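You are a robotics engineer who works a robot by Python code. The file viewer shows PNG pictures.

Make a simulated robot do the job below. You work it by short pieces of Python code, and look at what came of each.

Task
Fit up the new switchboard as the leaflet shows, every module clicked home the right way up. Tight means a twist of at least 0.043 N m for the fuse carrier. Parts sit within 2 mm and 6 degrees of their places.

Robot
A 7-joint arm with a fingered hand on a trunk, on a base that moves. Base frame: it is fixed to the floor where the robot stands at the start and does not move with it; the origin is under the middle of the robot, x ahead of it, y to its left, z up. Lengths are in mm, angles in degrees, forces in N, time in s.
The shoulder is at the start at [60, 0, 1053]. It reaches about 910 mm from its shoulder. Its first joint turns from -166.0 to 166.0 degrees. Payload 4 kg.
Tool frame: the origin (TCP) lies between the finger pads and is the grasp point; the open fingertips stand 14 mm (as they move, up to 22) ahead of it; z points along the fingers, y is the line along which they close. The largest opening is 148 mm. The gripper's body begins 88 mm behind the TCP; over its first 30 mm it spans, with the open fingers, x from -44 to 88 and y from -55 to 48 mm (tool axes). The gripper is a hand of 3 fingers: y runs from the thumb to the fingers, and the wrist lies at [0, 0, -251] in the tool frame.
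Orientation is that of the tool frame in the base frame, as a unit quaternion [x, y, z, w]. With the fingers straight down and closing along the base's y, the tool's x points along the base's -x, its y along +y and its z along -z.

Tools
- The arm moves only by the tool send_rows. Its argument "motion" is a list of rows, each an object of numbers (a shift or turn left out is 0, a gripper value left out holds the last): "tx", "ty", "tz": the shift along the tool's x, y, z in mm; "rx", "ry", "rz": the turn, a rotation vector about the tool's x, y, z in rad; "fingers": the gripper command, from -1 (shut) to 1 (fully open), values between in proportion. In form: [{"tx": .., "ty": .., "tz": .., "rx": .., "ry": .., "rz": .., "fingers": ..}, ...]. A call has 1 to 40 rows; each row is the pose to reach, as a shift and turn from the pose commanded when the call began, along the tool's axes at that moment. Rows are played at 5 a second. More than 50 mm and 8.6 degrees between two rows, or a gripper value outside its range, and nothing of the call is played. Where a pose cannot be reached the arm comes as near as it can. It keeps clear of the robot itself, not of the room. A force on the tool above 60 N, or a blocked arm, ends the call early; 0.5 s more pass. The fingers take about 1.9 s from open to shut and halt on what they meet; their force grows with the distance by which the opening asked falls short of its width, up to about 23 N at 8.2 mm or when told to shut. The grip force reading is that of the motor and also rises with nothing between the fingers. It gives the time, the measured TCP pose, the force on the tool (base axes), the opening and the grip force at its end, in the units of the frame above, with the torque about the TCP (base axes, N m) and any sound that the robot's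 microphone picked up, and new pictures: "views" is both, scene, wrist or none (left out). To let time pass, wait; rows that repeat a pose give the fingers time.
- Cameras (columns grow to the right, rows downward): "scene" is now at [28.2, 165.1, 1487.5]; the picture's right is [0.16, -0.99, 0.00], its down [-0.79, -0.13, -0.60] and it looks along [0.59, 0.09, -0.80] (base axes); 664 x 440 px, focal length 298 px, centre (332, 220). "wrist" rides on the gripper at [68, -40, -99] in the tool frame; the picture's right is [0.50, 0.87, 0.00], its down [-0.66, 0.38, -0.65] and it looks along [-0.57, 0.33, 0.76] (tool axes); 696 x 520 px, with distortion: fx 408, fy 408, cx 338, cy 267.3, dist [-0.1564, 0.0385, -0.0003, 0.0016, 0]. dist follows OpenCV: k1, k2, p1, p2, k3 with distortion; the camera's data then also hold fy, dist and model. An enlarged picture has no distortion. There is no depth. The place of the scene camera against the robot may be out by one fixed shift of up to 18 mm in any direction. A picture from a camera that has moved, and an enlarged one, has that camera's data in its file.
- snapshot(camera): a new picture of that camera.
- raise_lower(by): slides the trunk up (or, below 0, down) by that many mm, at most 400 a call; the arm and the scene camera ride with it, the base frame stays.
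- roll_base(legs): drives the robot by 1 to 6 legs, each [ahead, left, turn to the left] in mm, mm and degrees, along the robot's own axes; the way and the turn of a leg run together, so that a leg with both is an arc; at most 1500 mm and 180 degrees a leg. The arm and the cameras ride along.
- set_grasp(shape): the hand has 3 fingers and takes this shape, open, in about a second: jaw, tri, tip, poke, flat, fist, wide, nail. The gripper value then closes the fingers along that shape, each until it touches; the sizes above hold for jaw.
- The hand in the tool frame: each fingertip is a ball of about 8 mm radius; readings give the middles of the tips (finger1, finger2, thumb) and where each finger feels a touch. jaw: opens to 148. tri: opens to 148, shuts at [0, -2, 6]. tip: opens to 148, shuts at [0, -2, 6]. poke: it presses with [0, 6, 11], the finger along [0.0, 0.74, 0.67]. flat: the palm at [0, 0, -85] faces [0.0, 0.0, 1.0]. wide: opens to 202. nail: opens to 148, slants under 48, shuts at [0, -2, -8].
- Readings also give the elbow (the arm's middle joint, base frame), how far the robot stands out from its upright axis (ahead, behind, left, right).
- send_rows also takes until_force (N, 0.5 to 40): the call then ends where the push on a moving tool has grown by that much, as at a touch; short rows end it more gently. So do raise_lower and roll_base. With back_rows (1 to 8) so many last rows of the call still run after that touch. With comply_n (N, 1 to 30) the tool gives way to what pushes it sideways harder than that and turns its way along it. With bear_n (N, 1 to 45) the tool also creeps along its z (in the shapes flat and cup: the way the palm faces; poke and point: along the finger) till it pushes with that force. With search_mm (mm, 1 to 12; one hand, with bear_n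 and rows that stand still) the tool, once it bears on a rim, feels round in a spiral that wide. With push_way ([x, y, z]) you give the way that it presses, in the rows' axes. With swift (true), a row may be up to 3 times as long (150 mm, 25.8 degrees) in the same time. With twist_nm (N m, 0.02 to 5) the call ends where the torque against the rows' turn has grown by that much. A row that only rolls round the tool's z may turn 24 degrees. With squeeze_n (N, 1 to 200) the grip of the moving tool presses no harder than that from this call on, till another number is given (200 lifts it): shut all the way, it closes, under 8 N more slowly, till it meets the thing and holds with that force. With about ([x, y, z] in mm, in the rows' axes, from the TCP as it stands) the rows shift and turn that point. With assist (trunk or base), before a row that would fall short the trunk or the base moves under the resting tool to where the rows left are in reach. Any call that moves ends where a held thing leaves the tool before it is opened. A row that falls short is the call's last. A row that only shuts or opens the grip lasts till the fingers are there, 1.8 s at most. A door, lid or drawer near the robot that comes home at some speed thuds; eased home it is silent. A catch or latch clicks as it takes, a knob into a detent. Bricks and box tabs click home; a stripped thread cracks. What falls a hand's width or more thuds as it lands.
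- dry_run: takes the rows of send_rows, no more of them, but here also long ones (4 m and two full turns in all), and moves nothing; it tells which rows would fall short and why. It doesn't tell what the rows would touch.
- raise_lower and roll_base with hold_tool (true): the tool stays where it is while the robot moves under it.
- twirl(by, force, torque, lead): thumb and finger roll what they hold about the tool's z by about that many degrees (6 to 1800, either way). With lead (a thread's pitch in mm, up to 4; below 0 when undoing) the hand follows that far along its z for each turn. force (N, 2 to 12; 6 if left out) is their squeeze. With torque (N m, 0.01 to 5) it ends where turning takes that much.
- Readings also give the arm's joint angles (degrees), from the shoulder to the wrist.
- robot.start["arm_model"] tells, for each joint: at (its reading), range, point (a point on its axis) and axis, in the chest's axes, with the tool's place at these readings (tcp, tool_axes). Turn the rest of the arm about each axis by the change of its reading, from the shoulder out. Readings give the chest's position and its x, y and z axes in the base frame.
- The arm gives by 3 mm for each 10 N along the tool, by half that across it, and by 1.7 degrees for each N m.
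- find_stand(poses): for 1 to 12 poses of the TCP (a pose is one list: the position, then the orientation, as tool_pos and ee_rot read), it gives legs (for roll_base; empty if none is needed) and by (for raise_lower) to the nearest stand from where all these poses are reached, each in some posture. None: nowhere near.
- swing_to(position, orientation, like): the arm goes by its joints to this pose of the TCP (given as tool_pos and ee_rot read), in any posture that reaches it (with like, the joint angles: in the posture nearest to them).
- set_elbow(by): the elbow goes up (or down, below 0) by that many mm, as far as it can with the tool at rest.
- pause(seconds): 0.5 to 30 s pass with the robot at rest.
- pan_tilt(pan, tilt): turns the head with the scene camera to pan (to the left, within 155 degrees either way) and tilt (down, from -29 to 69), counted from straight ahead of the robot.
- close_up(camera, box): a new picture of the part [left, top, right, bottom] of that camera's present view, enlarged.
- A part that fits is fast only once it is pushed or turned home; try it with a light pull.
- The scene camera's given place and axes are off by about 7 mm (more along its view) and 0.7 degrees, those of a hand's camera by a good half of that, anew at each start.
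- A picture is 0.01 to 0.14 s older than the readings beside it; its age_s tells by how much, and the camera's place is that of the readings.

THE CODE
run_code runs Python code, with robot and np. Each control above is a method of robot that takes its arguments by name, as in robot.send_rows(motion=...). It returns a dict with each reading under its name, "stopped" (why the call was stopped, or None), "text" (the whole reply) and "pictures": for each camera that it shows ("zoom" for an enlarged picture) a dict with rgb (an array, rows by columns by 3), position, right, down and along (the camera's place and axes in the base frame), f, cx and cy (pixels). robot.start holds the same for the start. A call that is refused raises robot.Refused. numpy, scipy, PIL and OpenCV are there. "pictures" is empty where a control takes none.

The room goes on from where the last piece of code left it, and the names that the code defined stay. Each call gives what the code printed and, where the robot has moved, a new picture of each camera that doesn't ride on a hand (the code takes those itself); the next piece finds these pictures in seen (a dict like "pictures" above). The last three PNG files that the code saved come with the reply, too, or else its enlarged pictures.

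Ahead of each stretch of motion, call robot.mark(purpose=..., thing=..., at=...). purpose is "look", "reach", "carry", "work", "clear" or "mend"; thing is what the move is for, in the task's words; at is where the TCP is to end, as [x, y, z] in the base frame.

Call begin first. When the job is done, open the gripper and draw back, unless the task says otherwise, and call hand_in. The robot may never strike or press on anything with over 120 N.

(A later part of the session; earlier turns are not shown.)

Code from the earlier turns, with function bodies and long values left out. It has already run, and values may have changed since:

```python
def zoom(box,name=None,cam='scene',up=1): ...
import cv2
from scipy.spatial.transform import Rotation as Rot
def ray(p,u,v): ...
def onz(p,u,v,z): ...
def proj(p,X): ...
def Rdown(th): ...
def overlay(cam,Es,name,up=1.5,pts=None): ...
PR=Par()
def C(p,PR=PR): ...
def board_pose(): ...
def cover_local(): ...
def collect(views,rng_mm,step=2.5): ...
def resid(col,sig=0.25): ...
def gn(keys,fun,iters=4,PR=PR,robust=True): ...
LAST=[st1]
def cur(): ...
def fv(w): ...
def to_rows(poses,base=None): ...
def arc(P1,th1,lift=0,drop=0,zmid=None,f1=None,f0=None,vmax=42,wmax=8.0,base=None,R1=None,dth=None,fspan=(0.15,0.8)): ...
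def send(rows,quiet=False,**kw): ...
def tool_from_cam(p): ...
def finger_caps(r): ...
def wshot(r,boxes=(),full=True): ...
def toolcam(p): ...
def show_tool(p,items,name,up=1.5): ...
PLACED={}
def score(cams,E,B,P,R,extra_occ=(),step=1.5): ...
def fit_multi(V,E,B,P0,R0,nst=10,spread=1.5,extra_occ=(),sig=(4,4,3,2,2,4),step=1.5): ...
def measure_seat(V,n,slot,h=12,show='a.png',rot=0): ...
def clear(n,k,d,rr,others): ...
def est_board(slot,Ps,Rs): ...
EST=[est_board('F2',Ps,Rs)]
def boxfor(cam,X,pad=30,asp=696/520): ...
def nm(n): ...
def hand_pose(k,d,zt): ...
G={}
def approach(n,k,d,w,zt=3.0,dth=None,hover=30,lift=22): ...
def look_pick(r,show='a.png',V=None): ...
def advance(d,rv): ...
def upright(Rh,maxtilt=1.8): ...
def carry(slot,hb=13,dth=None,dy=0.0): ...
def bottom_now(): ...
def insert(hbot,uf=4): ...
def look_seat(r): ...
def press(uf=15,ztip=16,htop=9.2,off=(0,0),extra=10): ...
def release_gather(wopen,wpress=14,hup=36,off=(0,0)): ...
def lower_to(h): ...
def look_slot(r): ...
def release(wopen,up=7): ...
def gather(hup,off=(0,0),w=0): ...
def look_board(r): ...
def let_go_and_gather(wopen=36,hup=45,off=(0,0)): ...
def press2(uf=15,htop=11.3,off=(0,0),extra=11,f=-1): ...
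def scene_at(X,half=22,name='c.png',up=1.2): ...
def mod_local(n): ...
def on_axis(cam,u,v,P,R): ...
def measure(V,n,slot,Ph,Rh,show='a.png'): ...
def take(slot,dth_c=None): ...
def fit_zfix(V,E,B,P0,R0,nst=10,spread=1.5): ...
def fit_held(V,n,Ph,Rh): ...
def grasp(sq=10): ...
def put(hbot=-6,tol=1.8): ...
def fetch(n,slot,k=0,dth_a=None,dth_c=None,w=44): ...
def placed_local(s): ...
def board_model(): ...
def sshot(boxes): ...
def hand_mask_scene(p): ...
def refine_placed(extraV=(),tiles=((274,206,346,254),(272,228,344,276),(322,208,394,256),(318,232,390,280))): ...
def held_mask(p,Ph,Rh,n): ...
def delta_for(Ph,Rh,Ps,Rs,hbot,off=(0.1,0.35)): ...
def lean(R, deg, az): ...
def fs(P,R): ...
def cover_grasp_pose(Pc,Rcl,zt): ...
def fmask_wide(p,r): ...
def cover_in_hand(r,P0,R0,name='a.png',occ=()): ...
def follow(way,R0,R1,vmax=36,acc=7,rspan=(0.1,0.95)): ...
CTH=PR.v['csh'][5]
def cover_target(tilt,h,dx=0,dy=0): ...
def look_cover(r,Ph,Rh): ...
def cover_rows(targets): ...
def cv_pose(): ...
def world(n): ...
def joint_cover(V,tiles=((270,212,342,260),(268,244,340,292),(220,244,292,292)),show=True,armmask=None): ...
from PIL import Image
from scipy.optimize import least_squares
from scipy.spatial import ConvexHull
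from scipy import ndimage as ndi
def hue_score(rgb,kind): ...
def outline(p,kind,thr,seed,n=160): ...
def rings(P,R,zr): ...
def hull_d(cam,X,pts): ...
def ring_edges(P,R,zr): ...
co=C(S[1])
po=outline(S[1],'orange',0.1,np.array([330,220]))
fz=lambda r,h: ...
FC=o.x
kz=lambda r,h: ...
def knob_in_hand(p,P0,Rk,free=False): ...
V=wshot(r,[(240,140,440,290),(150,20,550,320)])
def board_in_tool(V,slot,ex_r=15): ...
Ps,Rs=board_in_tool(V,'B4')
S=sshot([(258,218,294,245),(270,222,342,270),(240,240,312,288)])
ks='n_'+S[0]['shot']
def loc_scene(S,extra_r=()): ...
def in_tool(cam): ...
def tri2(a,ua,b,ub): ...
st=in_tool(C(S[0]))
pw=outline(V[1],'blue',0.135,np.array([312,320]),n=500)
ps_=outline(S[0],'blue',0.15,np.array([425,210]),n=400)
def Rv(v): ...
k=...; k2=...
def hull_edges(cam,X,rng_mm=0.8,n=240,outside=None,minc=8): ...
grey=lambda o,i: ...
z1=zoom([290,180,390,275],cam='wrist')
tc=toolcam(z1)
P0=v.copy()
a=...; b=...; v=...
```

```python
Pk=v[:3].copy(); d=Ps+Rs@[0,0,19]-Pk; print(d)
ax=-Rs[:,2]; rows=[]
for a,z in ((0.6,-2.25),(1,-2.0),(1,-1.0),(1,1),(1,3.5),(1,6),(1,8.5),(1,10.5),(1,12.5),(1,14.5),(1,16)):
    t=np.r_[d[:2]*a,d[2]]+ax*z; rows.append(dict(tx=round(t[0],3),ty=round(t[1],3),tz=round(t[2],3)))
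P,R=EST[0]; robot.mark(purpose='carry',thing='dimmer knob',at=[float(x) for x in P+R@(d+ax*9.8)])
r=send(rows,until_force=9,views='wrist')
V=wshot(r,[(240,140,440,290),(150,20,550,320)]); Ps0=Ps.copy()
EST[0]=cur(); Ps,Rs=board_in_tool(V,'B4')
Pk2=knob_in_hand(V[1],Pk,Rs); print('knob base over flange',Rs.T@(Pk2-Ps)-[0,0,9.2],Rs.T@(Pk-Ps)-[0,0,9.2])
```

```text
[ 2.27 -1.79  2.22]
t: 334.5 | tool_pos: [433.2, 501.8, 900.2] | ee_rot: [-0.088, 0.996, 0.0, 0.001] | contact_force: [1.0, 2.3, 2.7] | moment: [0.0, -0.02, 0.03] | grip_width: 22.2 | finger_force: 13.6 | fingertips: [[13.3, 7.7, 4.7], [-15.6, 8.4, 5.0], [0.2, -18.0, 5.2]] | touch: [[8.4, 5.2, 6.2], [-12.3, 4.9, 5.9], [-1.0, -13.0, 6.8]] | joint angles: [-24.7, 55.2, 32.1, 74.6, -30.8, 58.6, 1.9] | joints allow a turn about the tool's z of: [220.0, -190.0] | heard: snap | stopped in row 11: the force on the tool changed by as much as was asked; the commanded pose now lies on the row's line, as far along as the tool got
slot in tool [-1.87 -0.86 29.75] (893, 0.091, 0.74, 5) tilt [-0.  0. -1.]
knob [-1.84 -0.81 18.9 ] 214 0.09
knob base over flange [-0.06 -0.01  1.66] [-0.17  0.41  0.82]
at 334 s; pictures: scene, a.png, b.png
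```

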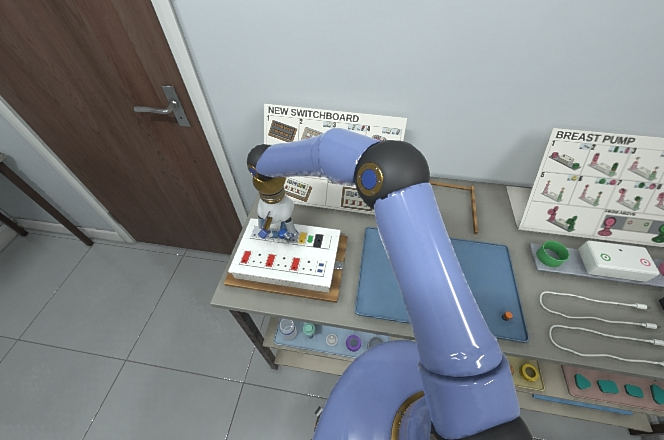

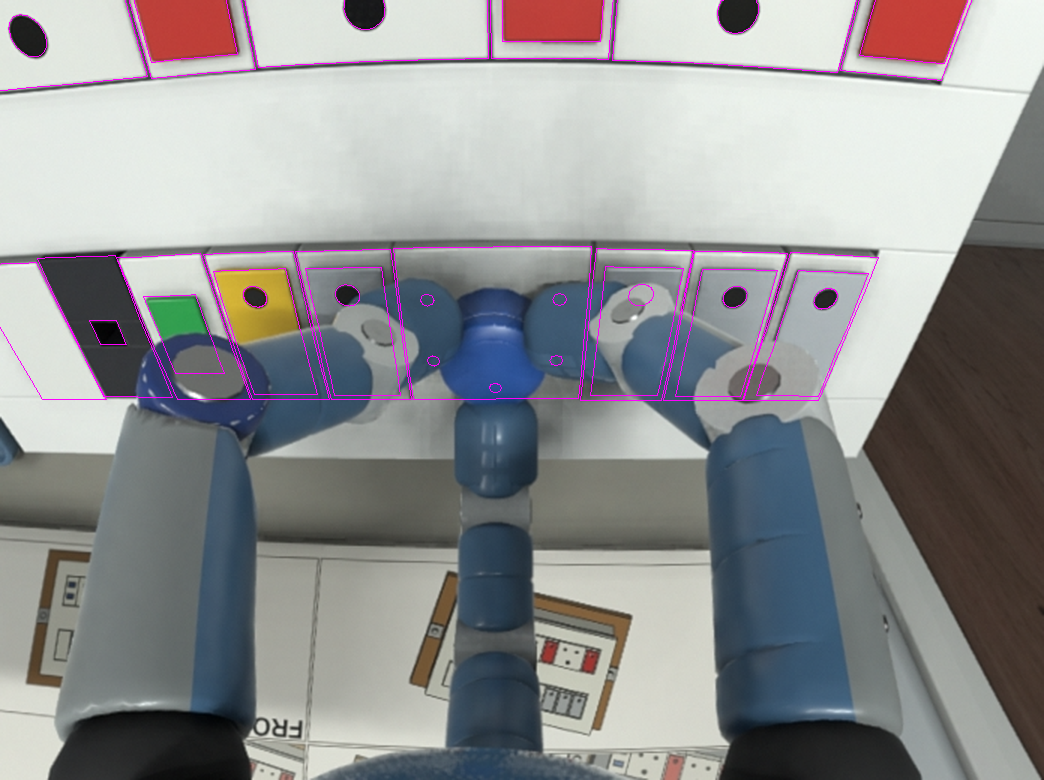

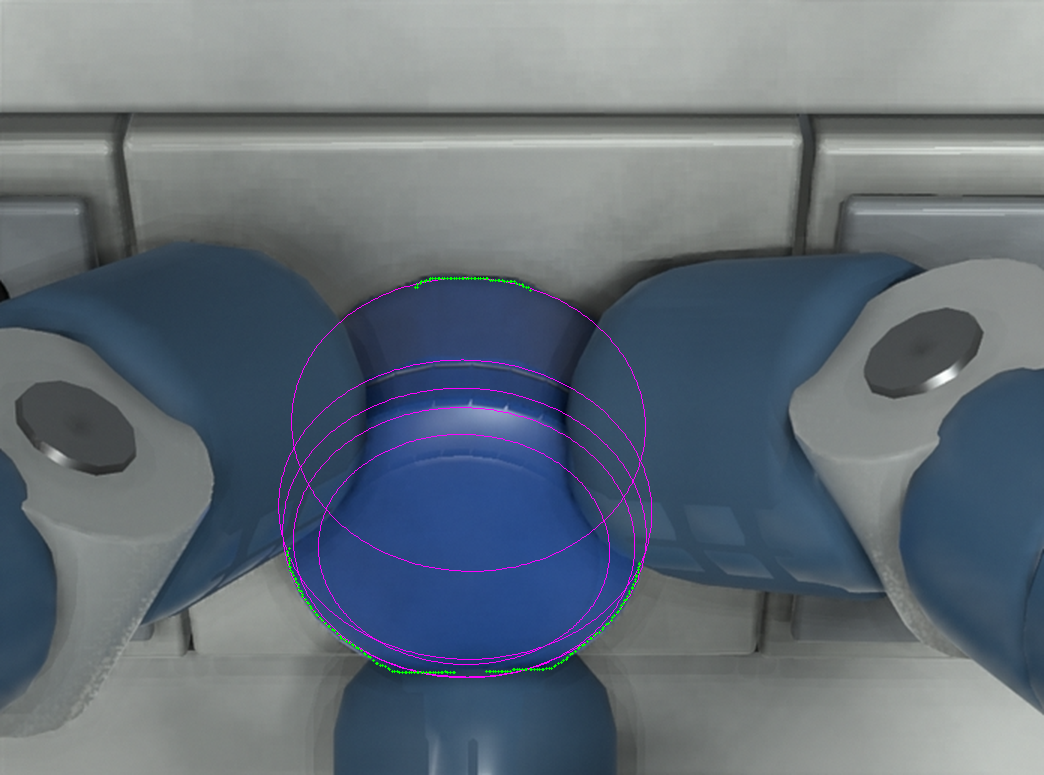

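```python
top=onz(co,*proj(co,np.r_[FC[:2],843.4])[0],845.5); print(top)
P1=top+[0,0,16+9]
P,R=EST[0]
robot.mark(purpose='clear',thing='dimmer knob',at=[float(x) for x in P+[0,0,25]])
r=send([dict(fingers=fv(33))],squeeze_n=10)
path=arc(P1,95,lift=24,drop=10,zmid=950,f1=fv(34),f0=fv(33),base=EST[0]); rows=to_rows(path,EST[0]); print(len(rows),robot.dry_run(motion=rows)['text'])
robot.mark(purpose='reach',thing='fuse carrier',at=[float(x) for x in top+[0,0,2]])
r=send(rows,views='wrist'); EST[0]=(P1,Rdown(95))
V=wshot(r,[(260,130,420,250)]); Image.fromarray(V[1]['rgb']).resize((1044,780),Image.LANCZOS).save('a.png')
S=sshot([(490,296,530,326),(245,218,335,255)]); Image.fromarray(S[0]['rgb']).resize((1328,880),Image.LANCZOS).save('b.png');Image.fromarray(S[1]['rgb']).resize((1328,880),Image.LANCZOS).save('c.png')
```

```text
[735.46 -34.8  845.5 ]
t: 336.0 | tool_pos: [432.1, 500.1, 897.7] | ee_rot: [-0.088, 0.996, 0.0, 0.001] | contact_force: [-0.3, -0.1, -1.1] | mean force: [0.06, 0.49, 1.73] | moment: [0.0, -0.01, -0.03] | grip_width: 32.7 | finger_force: 0.0 | fingertips: [[20.7, 12.2, 5.6], [-21.2, 12.2, 5.6], [0.2, -23.8, 6.6]] | joint angles: [-24.7, 55.2, 32.0, 74.8, -30.8, 58.4, 2.0] | joints allow a turn about the tool's z of: [220.0, -190.0]
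20 every row is in reach
fingertips at the last pose, as now bent (base frame): [[715.0, -25.0, 863.0], [757.0, -21.0, 863.0], [739.0, -59.0, 863.0]]
t: 340.3 | tool_pos: [738.1, -35.5, 868.8] | ee_rot: [-0.048, 0.999, 0.001, -0.001] | contact_force: [-0.5, -0.1, -1.6] | moment: [0.02, 0.03, 0.02] | grip_width: 33.3 | finger_force: 0.0 | fingertips: [[21.8, 12.1, 5.6], [-21.6, 12.6, 6.5], [0.1, -25.1, 6.4]] | joint angles: [57.4, 32.7, 24.6, 125.0, -28.8, 27.8, -65.4] | joints allow a turn about the tool's z of: [320.0, -140.0]
at 340 s; pictures: scene, a.png, b.png, c.png
```

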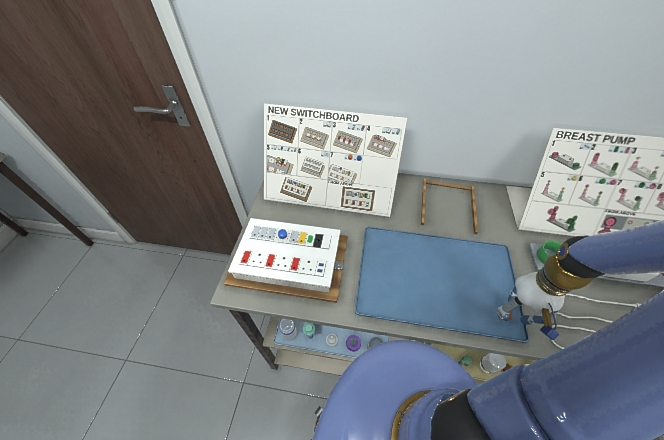

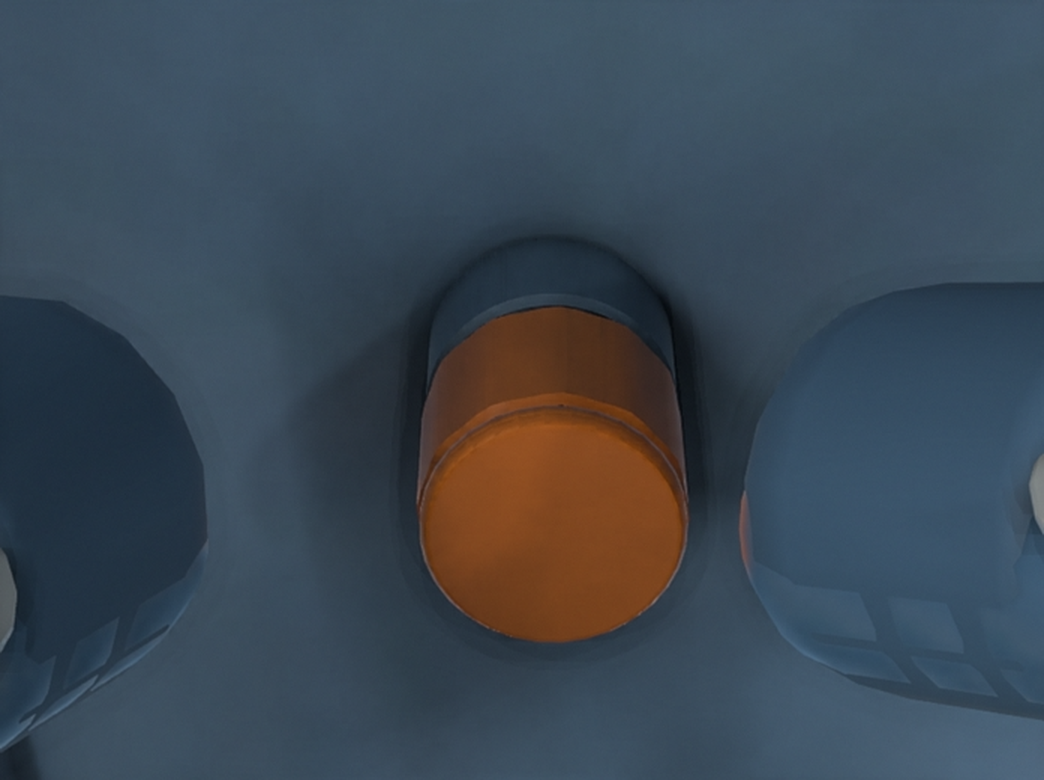

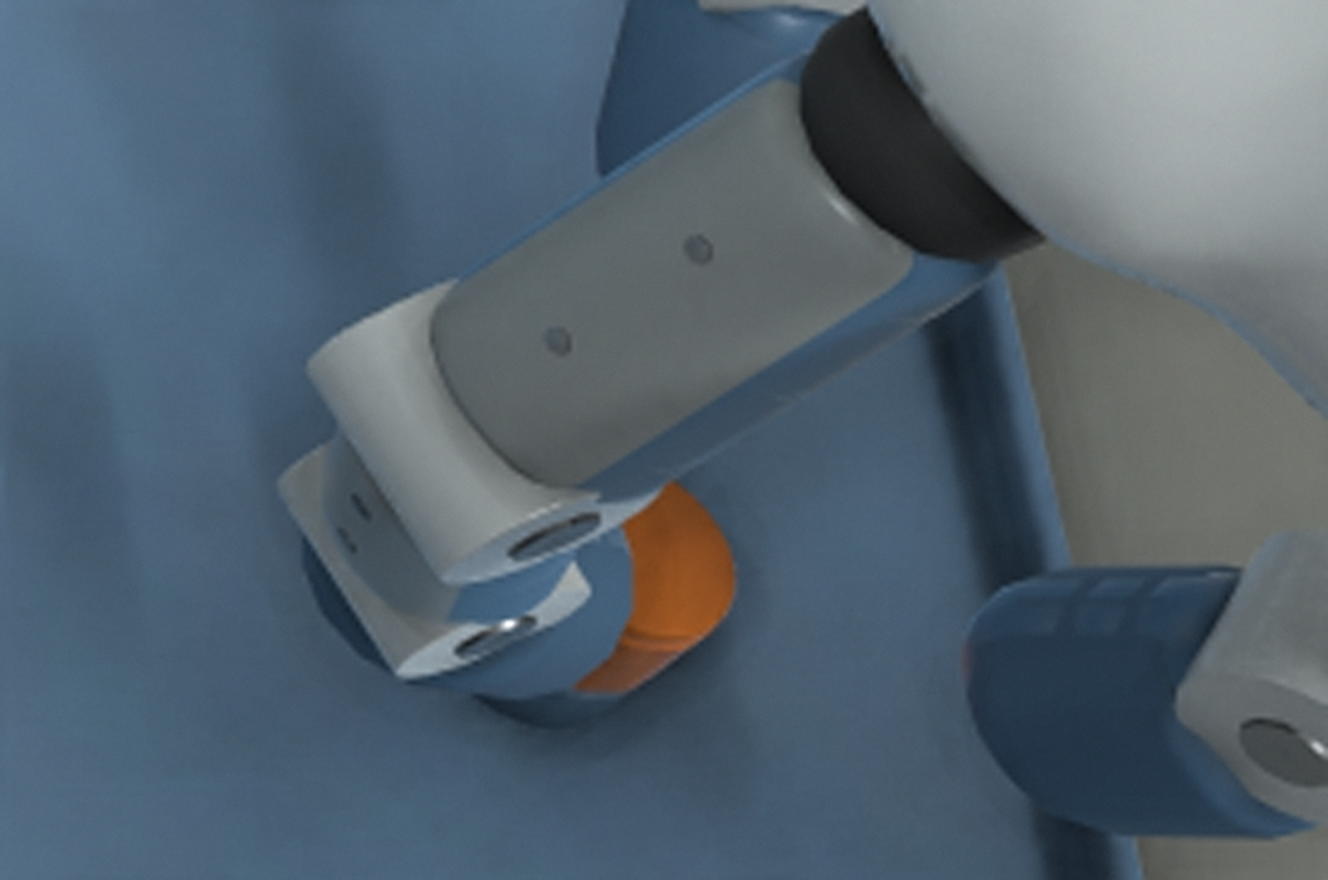

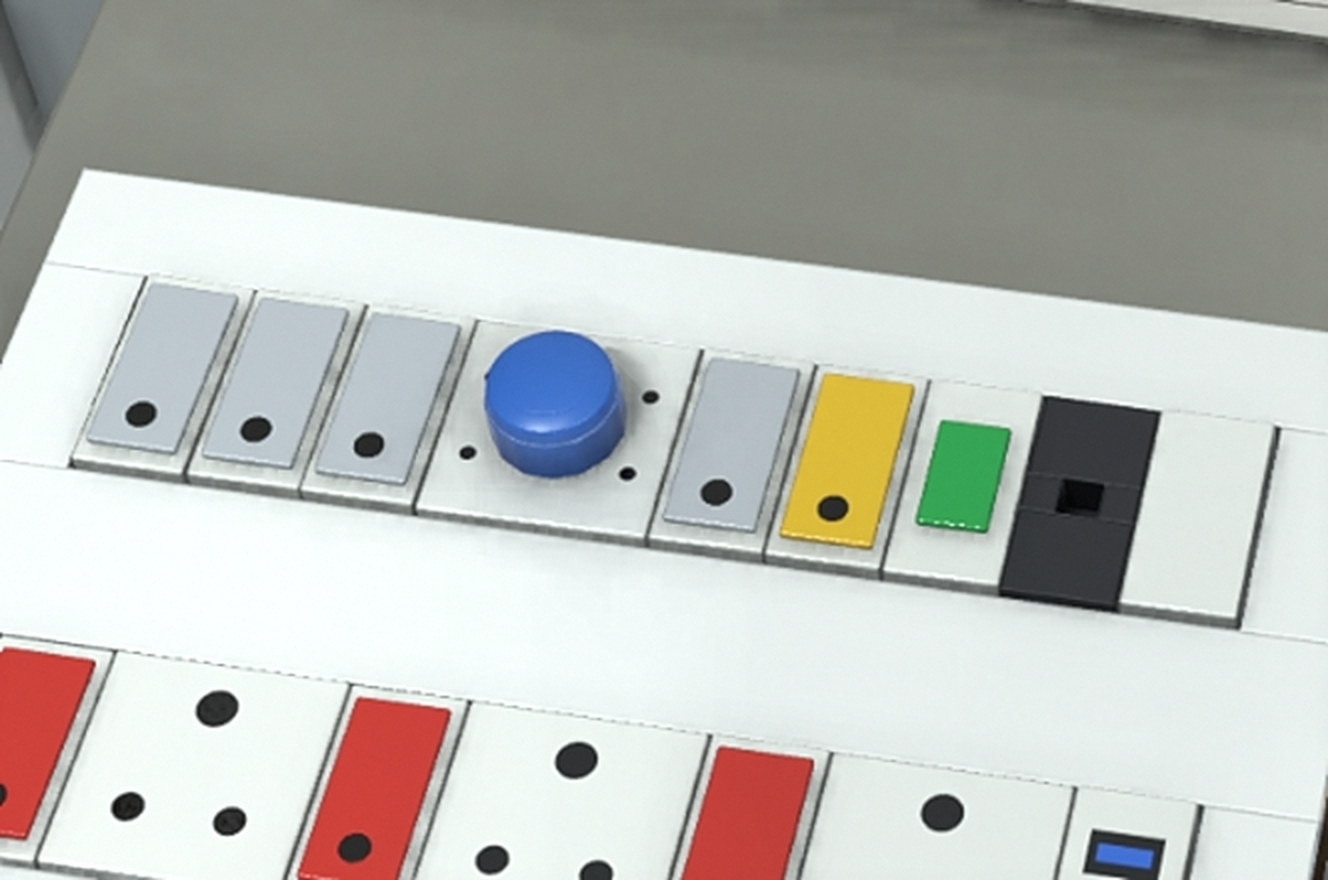

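```python
tc=toolcam(V[1]); FREF=V[1]; Pt,Rt=tool_from_cam(V[0]); print(Pt,r['tool_pos']); Rk=Rt.T
pw=outline(V[1],'orange',0.05,np.array([370,330]))
fz=lambda r,h:[(-h,r),(-2.4,r),(-.6,r-.25),(0,r-.8)]
Pm=(Pt+np.array(r['tool_pos']))/2
hb=np.array([(445,292),(470,262),(510,243),(555,236),(600,243),(640,268),(660,292)])/1.5   # holder foot
ht=np.array([(470,318),(510,300),(552,293),(600,301),(640,324)])/1.5   # holder rim
def f(v):
    c=v[:3]; X=rings(c,Rk,fz(v[3],v[4])); Xw=(X@Rt.T+Pm+v[7:10])
    foot=rings(c,Rk,[(-v[5],v[6])]); rim=rings(c,Rk,[(-v[4]-v[10],v[6])])
    return np.r_[hull_d(tc,X,pw),hull_d(co,Xw,po),hull_d(tc,foot,hb)*2,hull_d(tc,rim,ht)*2,((foot[0]@Rt.T+Pm+v[7:10])[2]-826.6)*.5,v[7:10]*.15,v[10]*1,(v[6]-v[3]-.6)*.5]
o=least_squares(f,[0,0,24,7.8,13,19,8.5,0,0,0,0],loss='soft_l1',f_scale=.2); v=o.x; print(v,np.median(abs(o.fun))); FV=v.copy()
overlay(tc,[ring_edges(v[:3],Rk,fz(v[3],v[4])+[(-v[5],v[6]),(-v[4]-v[10],v[6])])],'a.png',pts=pw)
print('top world',Rt@v[:3]+Pm+v[7:10])
```

```text
[738.61 -34.6  867.07] [738.1, -35.5, 868.8]
[ 3.68  2.48 20.8   7.79 13.29 20.93  8.32 -0.16 -1.59  0.38  0.25] 0.05879516948591727
top world [734.28 -34.54 847.52]
at 340 s; pictures: a.png
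```

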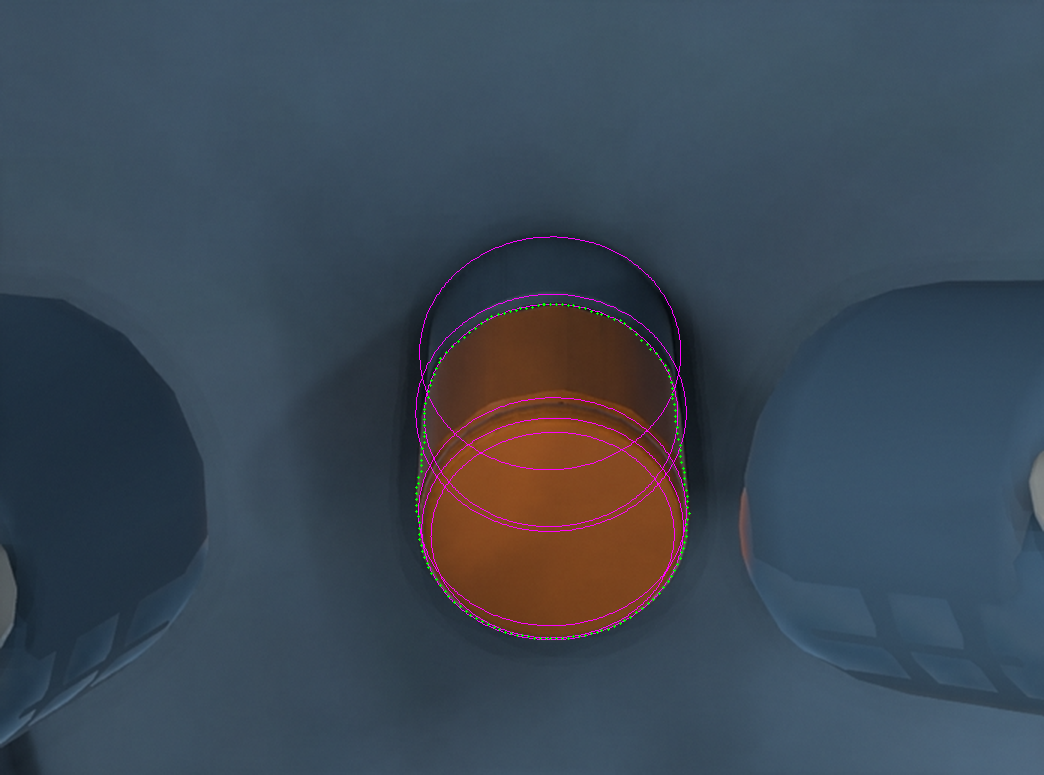

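```python
d=np.array([3.4,2.7,18.3])
rows=[dict(tx=d[0]*b,ty=d[1]*b,tz=round(d[2]*a,2),fingers=fv(w)) for a,b,w in ((0.12,.55,33),(0.45,1,30),(0.8,1,27),(1,1,26))]+[dict(tx=d[0],ty=d[1],tz=d[2],fingers=-1)]
r=send(rows,squeeze_n=10,views='wrist'); EST[0]=(Pm+FV[7:10]+Rt@d,Rt)
V=wshot(r,[(270,170,410,275)]); Image.fromarray(V[1]['rgb']).resize((1044,780),Image.LANCZOS).save('a.png')
S=sshot([(490,298,526,326)]); Image.fromarray(S[0]['rgb']).resize((1328,880),Image.LANCZOS).save('b.png')
tc=toolcam(V[1]); overlay(tc,[ring_edges(FV[:3]-d,Rk,fz(FV[3],FV[4])+[(-FV[5],FV[6])])],'a.png')
```

```text
t: 342.8 | tool_pos: [733.8, -32.0, 849.4] | ee_rot: [-0.047, 0.999, 0.001, 0.0] | contact_force: [-0.1, -0.3, 0.9] | moment: [0.01, 0.0, 0.0] | grip_width: 12.2 | finger_force: 9.7 | fingertips: [[11.2, 6.1, 5.3], [-12.0, 8.3, 5.4], [0.4, -11.7, 5.3]] | touch: [[7.6, 3.7, 5.3], [-8.7, 5.5, 5.3], [-1.2, -7.7, 5.3]] | joint angles: [54.9, 34.7, 22.1, 125.7, -30.8, 24.7, -63.0] | joints allow a turn about the tool's z of: [320.0, -140.0]
at 343 s; pictures: scene, b.png, a.png
```

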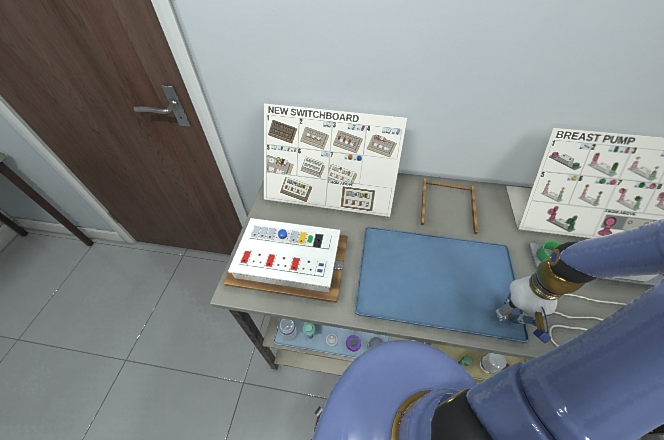

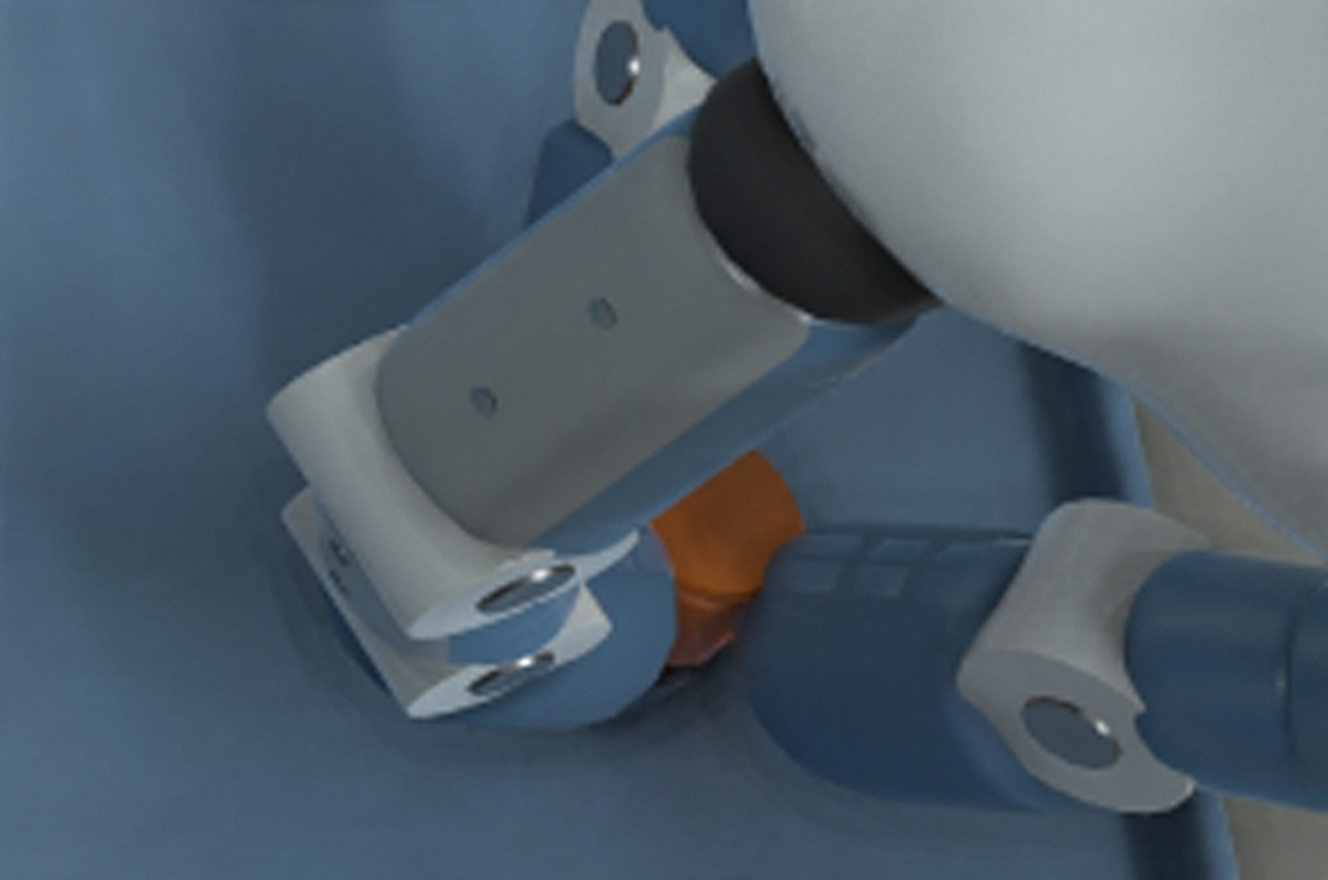

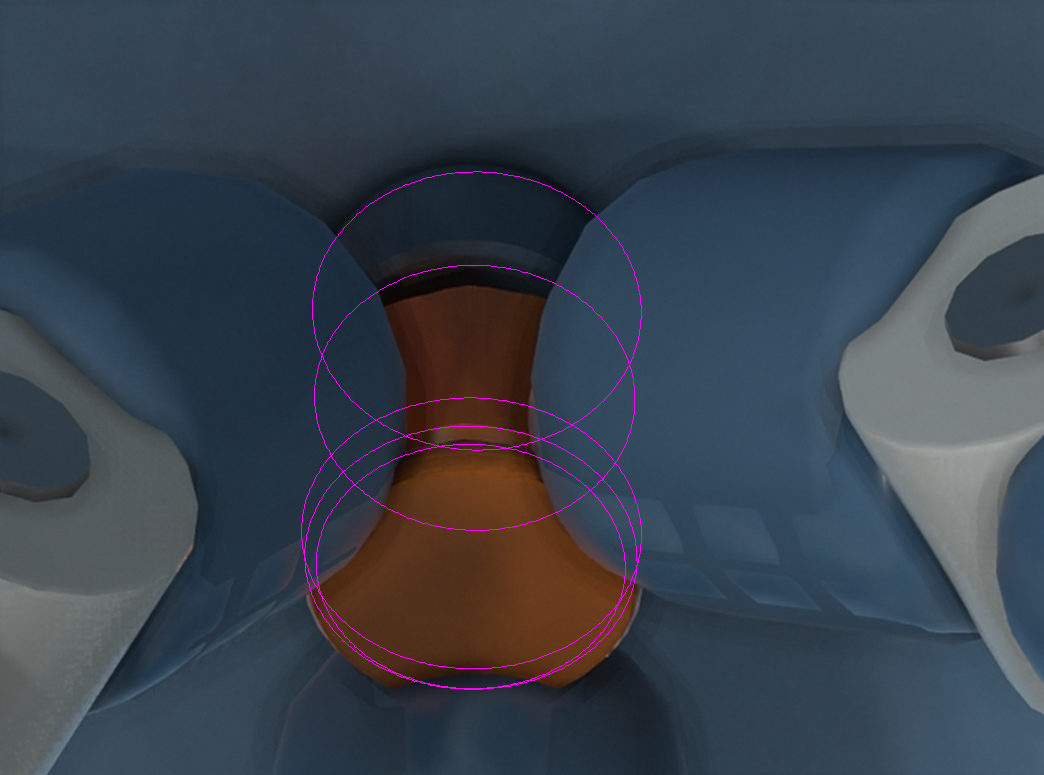

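```python
print(PR.v['xgreen'],PR.v['xfuse'],PR.v['o_B8'],PR.v['mz'])
Pb,Rb=board_pose(); hole=Pb+Rb@np.r_[placed_local('B8')[0][:2],9.2]; print(hole)
R1=Rdown(100.2); Pf=np.array([-1.0,0.6,16.0]); P1=hole+[0,0,14]-R1@Pf
path=arc(P1,100.2,lift=26,drop=10,zmid=945,base=EST[0]); rows=to_rows(path,EST[0]); print(len(rows),robot.dry_run(motion=rows)['text']); print([(x['tx'],x['ty'],x['tz']) for x in rows[:4]])
robot.mark(purpose='carry',thing='fuse carrier',at=[float(x) for x in P1-[0,0,11]])
r=send(rows,views='wrist'); EST[0]=(P1,R1)
V=wshot(r,[(270,150,410,275),(150,20,550,320),(296,100,696,400)]); Ps,Rs=board_in_tool(V,'B8',ex_r=9)
Image.fromarray(V[1]['rgb']).resize((1044,780),Image.LANCZOS).save('a.png')
S=sshot([(300,218,336,246),(250,222,322,270),(270,244,342,292)]); Image.fromarray(S[0]['rgb']).resize((1328,880),Image.LANCZOS).save('b.png')
e=zoom([490,302,526,330]); Image.fromarray(e['rgb']).save('c.png')
```

```text
[ 7.07 12.1   1.37] [3.96] [ 0.3  -0.01 -0.02 -1.18] [855.47]
[502.09 424.26 879.23]
18 every row is in reach
fingertips at the last pose, as now bent (base frame): [[489.0, 430.0, 905.0], [512.0, 436.0, 906.0], [503.0, 414.0, 905.0]]
[(0.01315, -0.01217, -10.62928), (0.39401, 0.86367, -31.09595), (9.0261, 22.61682, -49.77744), (22.72055, 57.20371, -61.53144)]
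t: 346.9 | tool_pos: [500.1, 427.0, 910.0] | ee_rot: [-0.085, 0.996, 0.0, 0.002] | contact_force: [0.3, 0.4, 0.4] | moment: [-0.01, -0.02, 0.0] | grip_width: 12.3 | finger_force: 10.1 | fingertips: [[9.6, 4.9, 5.7], [-12.0, 7.0, 4.9], [0.4, -11.7, 5.3]] | touch: [[6.4, 4.2, 4.9], [-7.5, 3.6, 5.4], [-1.2, -7.6, 5.4]] | joint angles: [-12.4, 45.0, 32.1, 93.0, -29.4, 50.5, -3.3] | joints allow a turn about the tool's z of: [240.0, -190.0]
slot in tool [-0.45 -2.26 39.76] (1273, 0.106, 0.73, 6) tilt [ 0. -0. -1.]
at 347 s; pictures: scene, a.png, b.png, c.png
```

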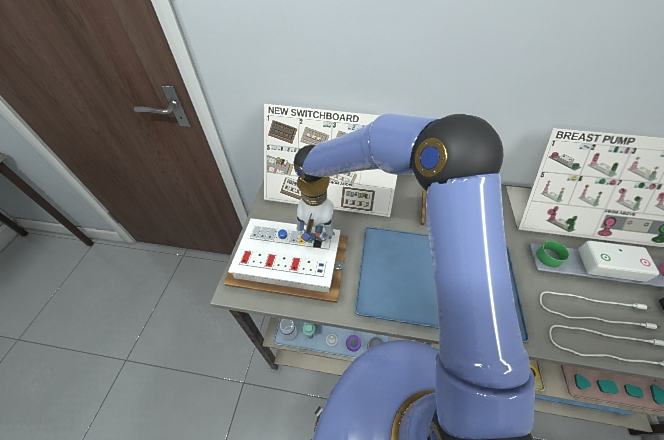

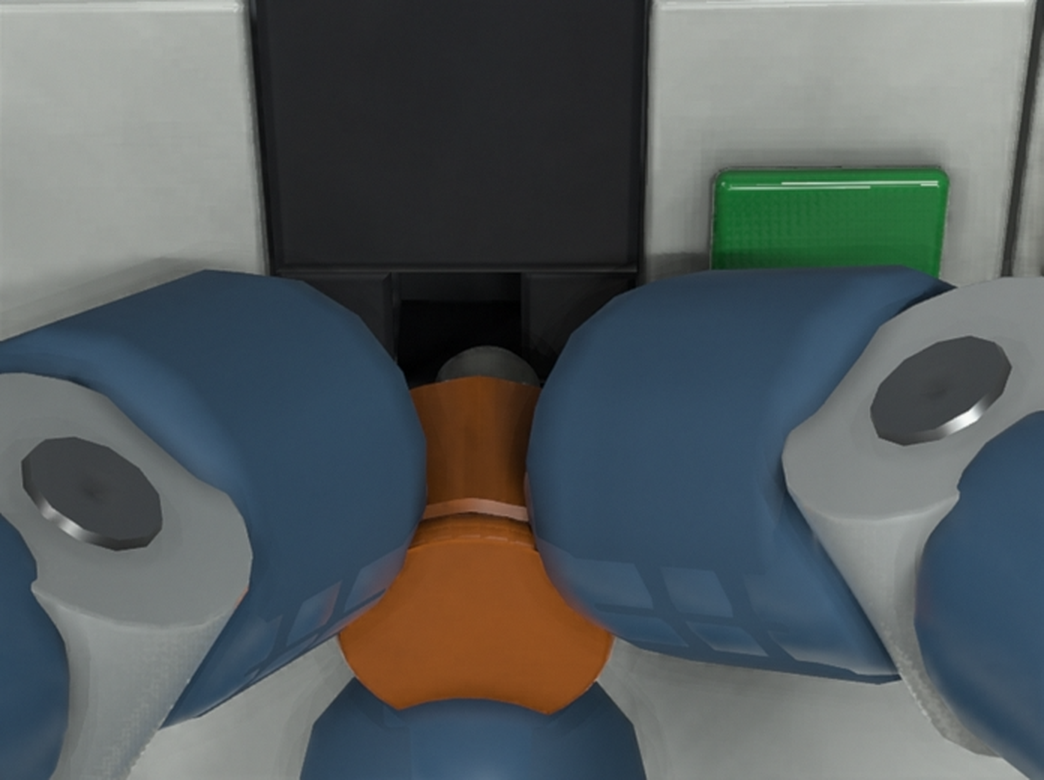

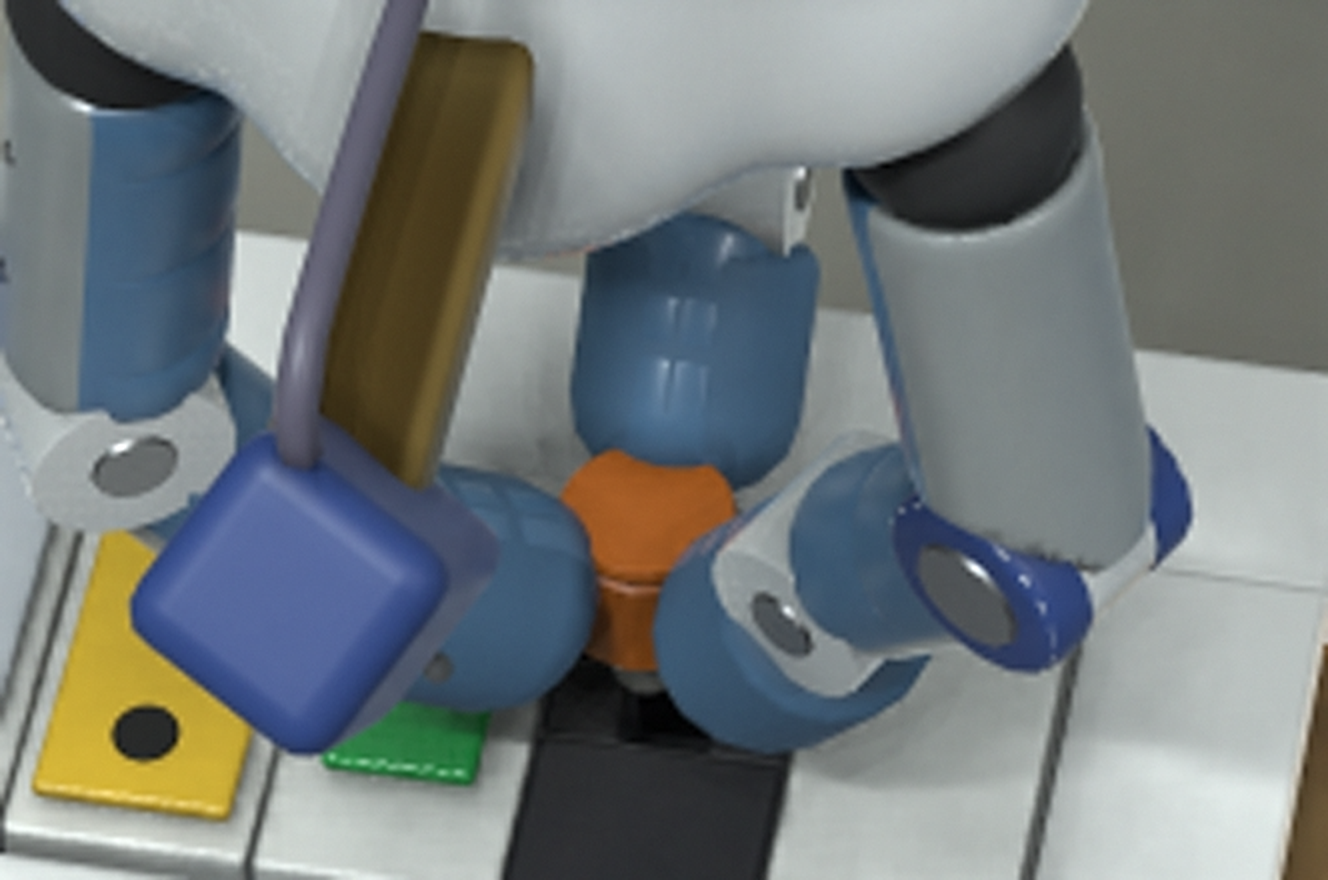

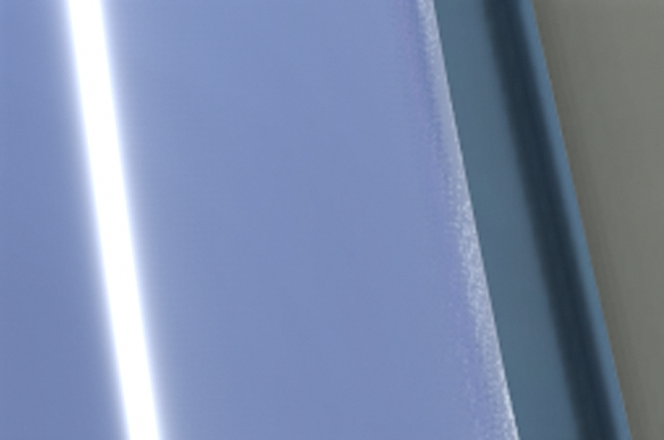

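```python
loc_scene(S)
z1=zoom([280,185,396,272],cam='wrist'); z1.update(kind='W',shot=V[0]['shot'],r=V[0]['r']); tc=toolcam(z1)
s1_=zoom([308,226,326,244]); s1_.update(kind='S',shot=S[0]['shot']); st=in_tool(C(s1_))
def gam(im,g=0.55): return (255*(im/255.)**g).astype(np.uint8)
Image.fromarray(gam(z1['rgb'])).resize((1392,1040),Image.BICUBIC).save('a.png'); print(z1['rgb'].shape,s1_['rgb'].shape)
Image.fromarray(gam(s1_['rgb'])).resize((s1_['rgb'].shape[1]*2,s1_['rgb'].shape[0]*2),Image.BICUBIC).save('b.png')
```

```text
scene [ 1.79  1.33  3.94 -0.08  0.27  0.04] 0.11
(517, 696, 3) (440, 664, 3)
at 347 s; pictures: a.png, b.png
```

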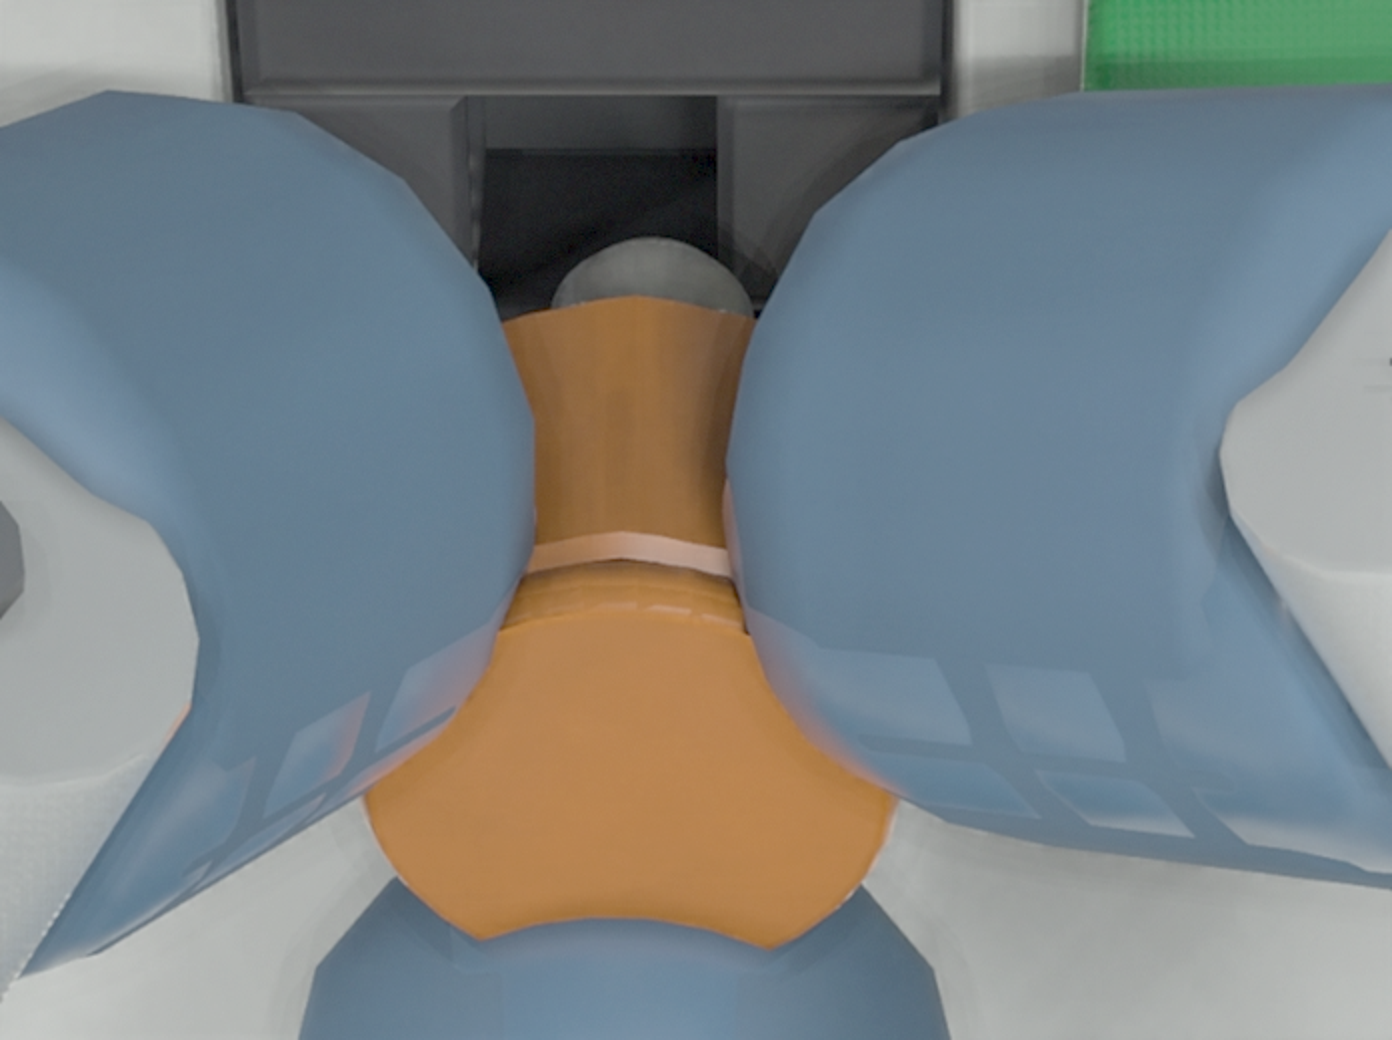

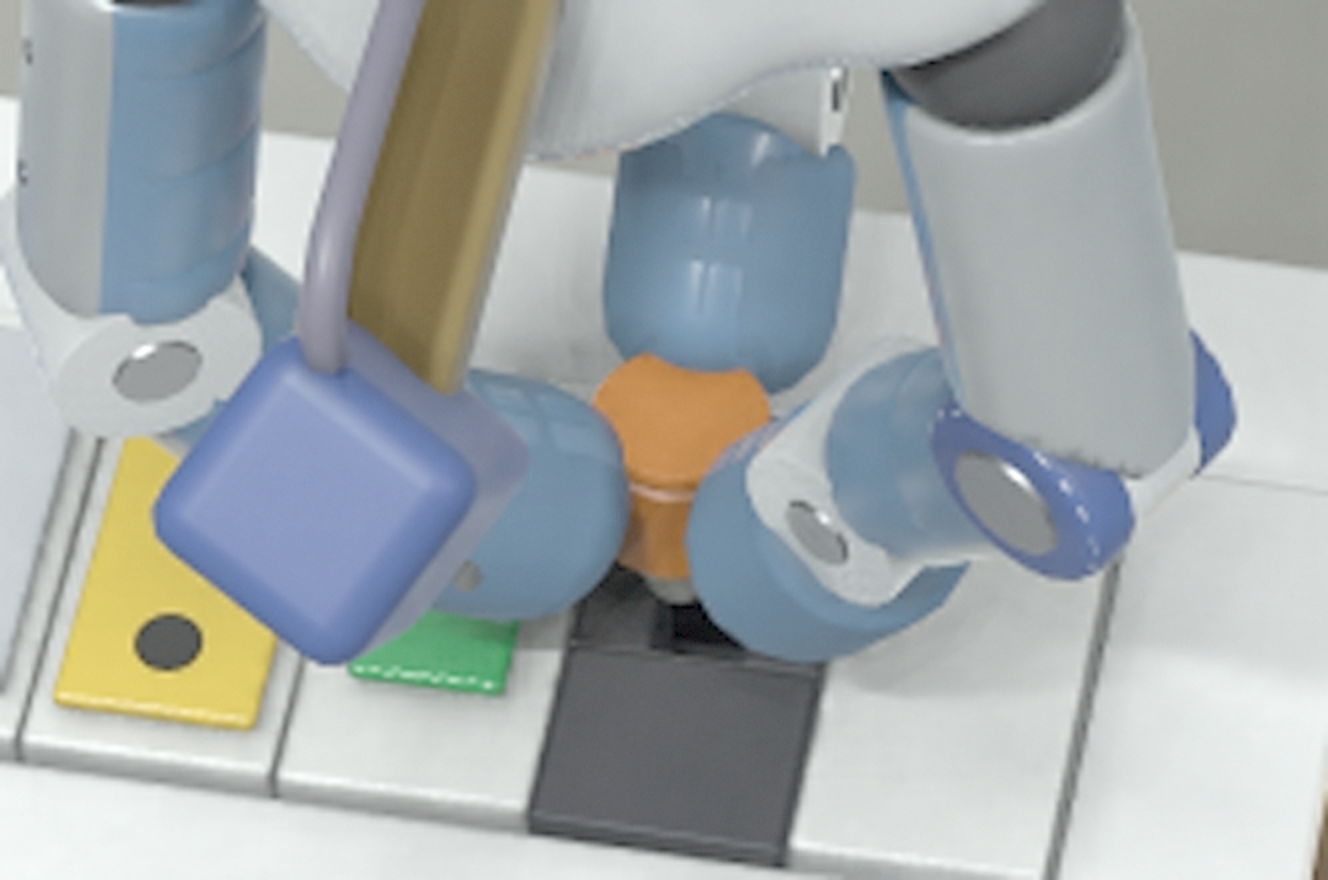

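```python
tf=toolcam(FREF); Image.fromarray(gam(FREF['rgb'][130:450,250:490])).resize((960,1280),Image.BICUBIC).save('c.png')
W_=lambda L:(np.array(L,float)+.5)/[2,1040/517]-.5; S_=lambda L:(np.array(L,float)+.5)/2-.5
stemW=W_([(553,298),(570,270),(600,249),(652,237),(700,249),(735,278),(752,308)]); botW=W_([(505,320),(560,308),(635,296),(700,308),(755,319)])
stepW=W_([(535,547),(580,539),(625,531),(680,540),(728,549)]); topW=W_([(497,632),(560,617),(630,612),(700,620),(748,634)])
rearW=W_([(364,795),(378,845),(398,877),(440,918),(480,939),(775,947),(825,918),(862,884),(885,850),(898,802)])
stemS=S_([(646,582),(656,595),(675,603),(692,601)]); botS=S_([(622,562),(645,574),(670,578),(688,576)]); topS=S_([(630,476),(660,483),(695,480)]); rearS=S_([(594,400),(606,378),(622,364),(645,354),(750,371),(764,390),(770,415)])
def Rv(v): return Rot.from_rotvec([v[3],v[4],0],degrees=True).as_matrix()@Rs
# reference picture: central profile edges
c0=FV[:3]; Rk0=Rot.from_rotvec([0,0,0]).as_matrix()@Rk
from scipy.signal import find_peaks
u0=int(round(proj(tf,c0)[0,0])); pr=FREF['rgb'][:,u0-12:u0+13].astype(float).mean(1); g=np.linalg.norm(ndi.gaussian_filter1d(pr,1,axis=0,order=1),axis=1); pk=find_peaks(g,height=1.2)[0]; print('ref edges',[(int(i),round(g[i],1)) for i in pk])
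def model(v):
    R=Rv(v); c=v[:3]; return dict(bot=rings(c,R,[(-v[7],7.65)]),step=rings(c,R,[(-v[8],7.65)]),top=rings(c,R,[(-0.1,v[9])]),hull=rings(c,R,fz(7.75,v[7])),stem=rings(c,R,[(-v[7]-v[5],v[6]-.2),(-v[7]-v[5]+.4,v[6]),(-v[7],v[6])]))
for nm,zr in (('bot',(-13.3,7.65)),('step',(-2.4,7.65)),('top',(-.1,7.0)),('rear',None)):
    X=rings(c0,Rk,[zr]) if zr else rings(c0,Rk,fz(7.75,13.3)); uv=proj(tf,X); print(nm,uv[:,1].min(),uv[:,1].max())
```

```text
ref edges [(135, np.float64(1.3)), (140, np.float64(1.6)), (147, np.float64(2.4)), (151, np.float64(1.9)), (155, np.float64(6.7)), (161, np.float64(2.8)), (194, np.float64(7.9)), (202, np.float64(15.6)), (204, np.float64(16.2)), (260, np.float64(9.4)), (264, np.float64(1.7)), (268, np.float64(11.3)), (272, np.float64(7.8)), (280, np.float64(7.8)), (284, np.float64(2.4)), (425, np.float64(20.2)), (438, np.float64(3.5)), (444, np.float64(2.6)), (514, np.float64(1.3))]
bot 204.12970840974594 349.61586073711146
step 266.4641831415394 415.6910068314121
top 287.337897271358 424.57403249346146
rear 203.11612167119677 425.9141433489397
at 347 s; pictures: c.png
```

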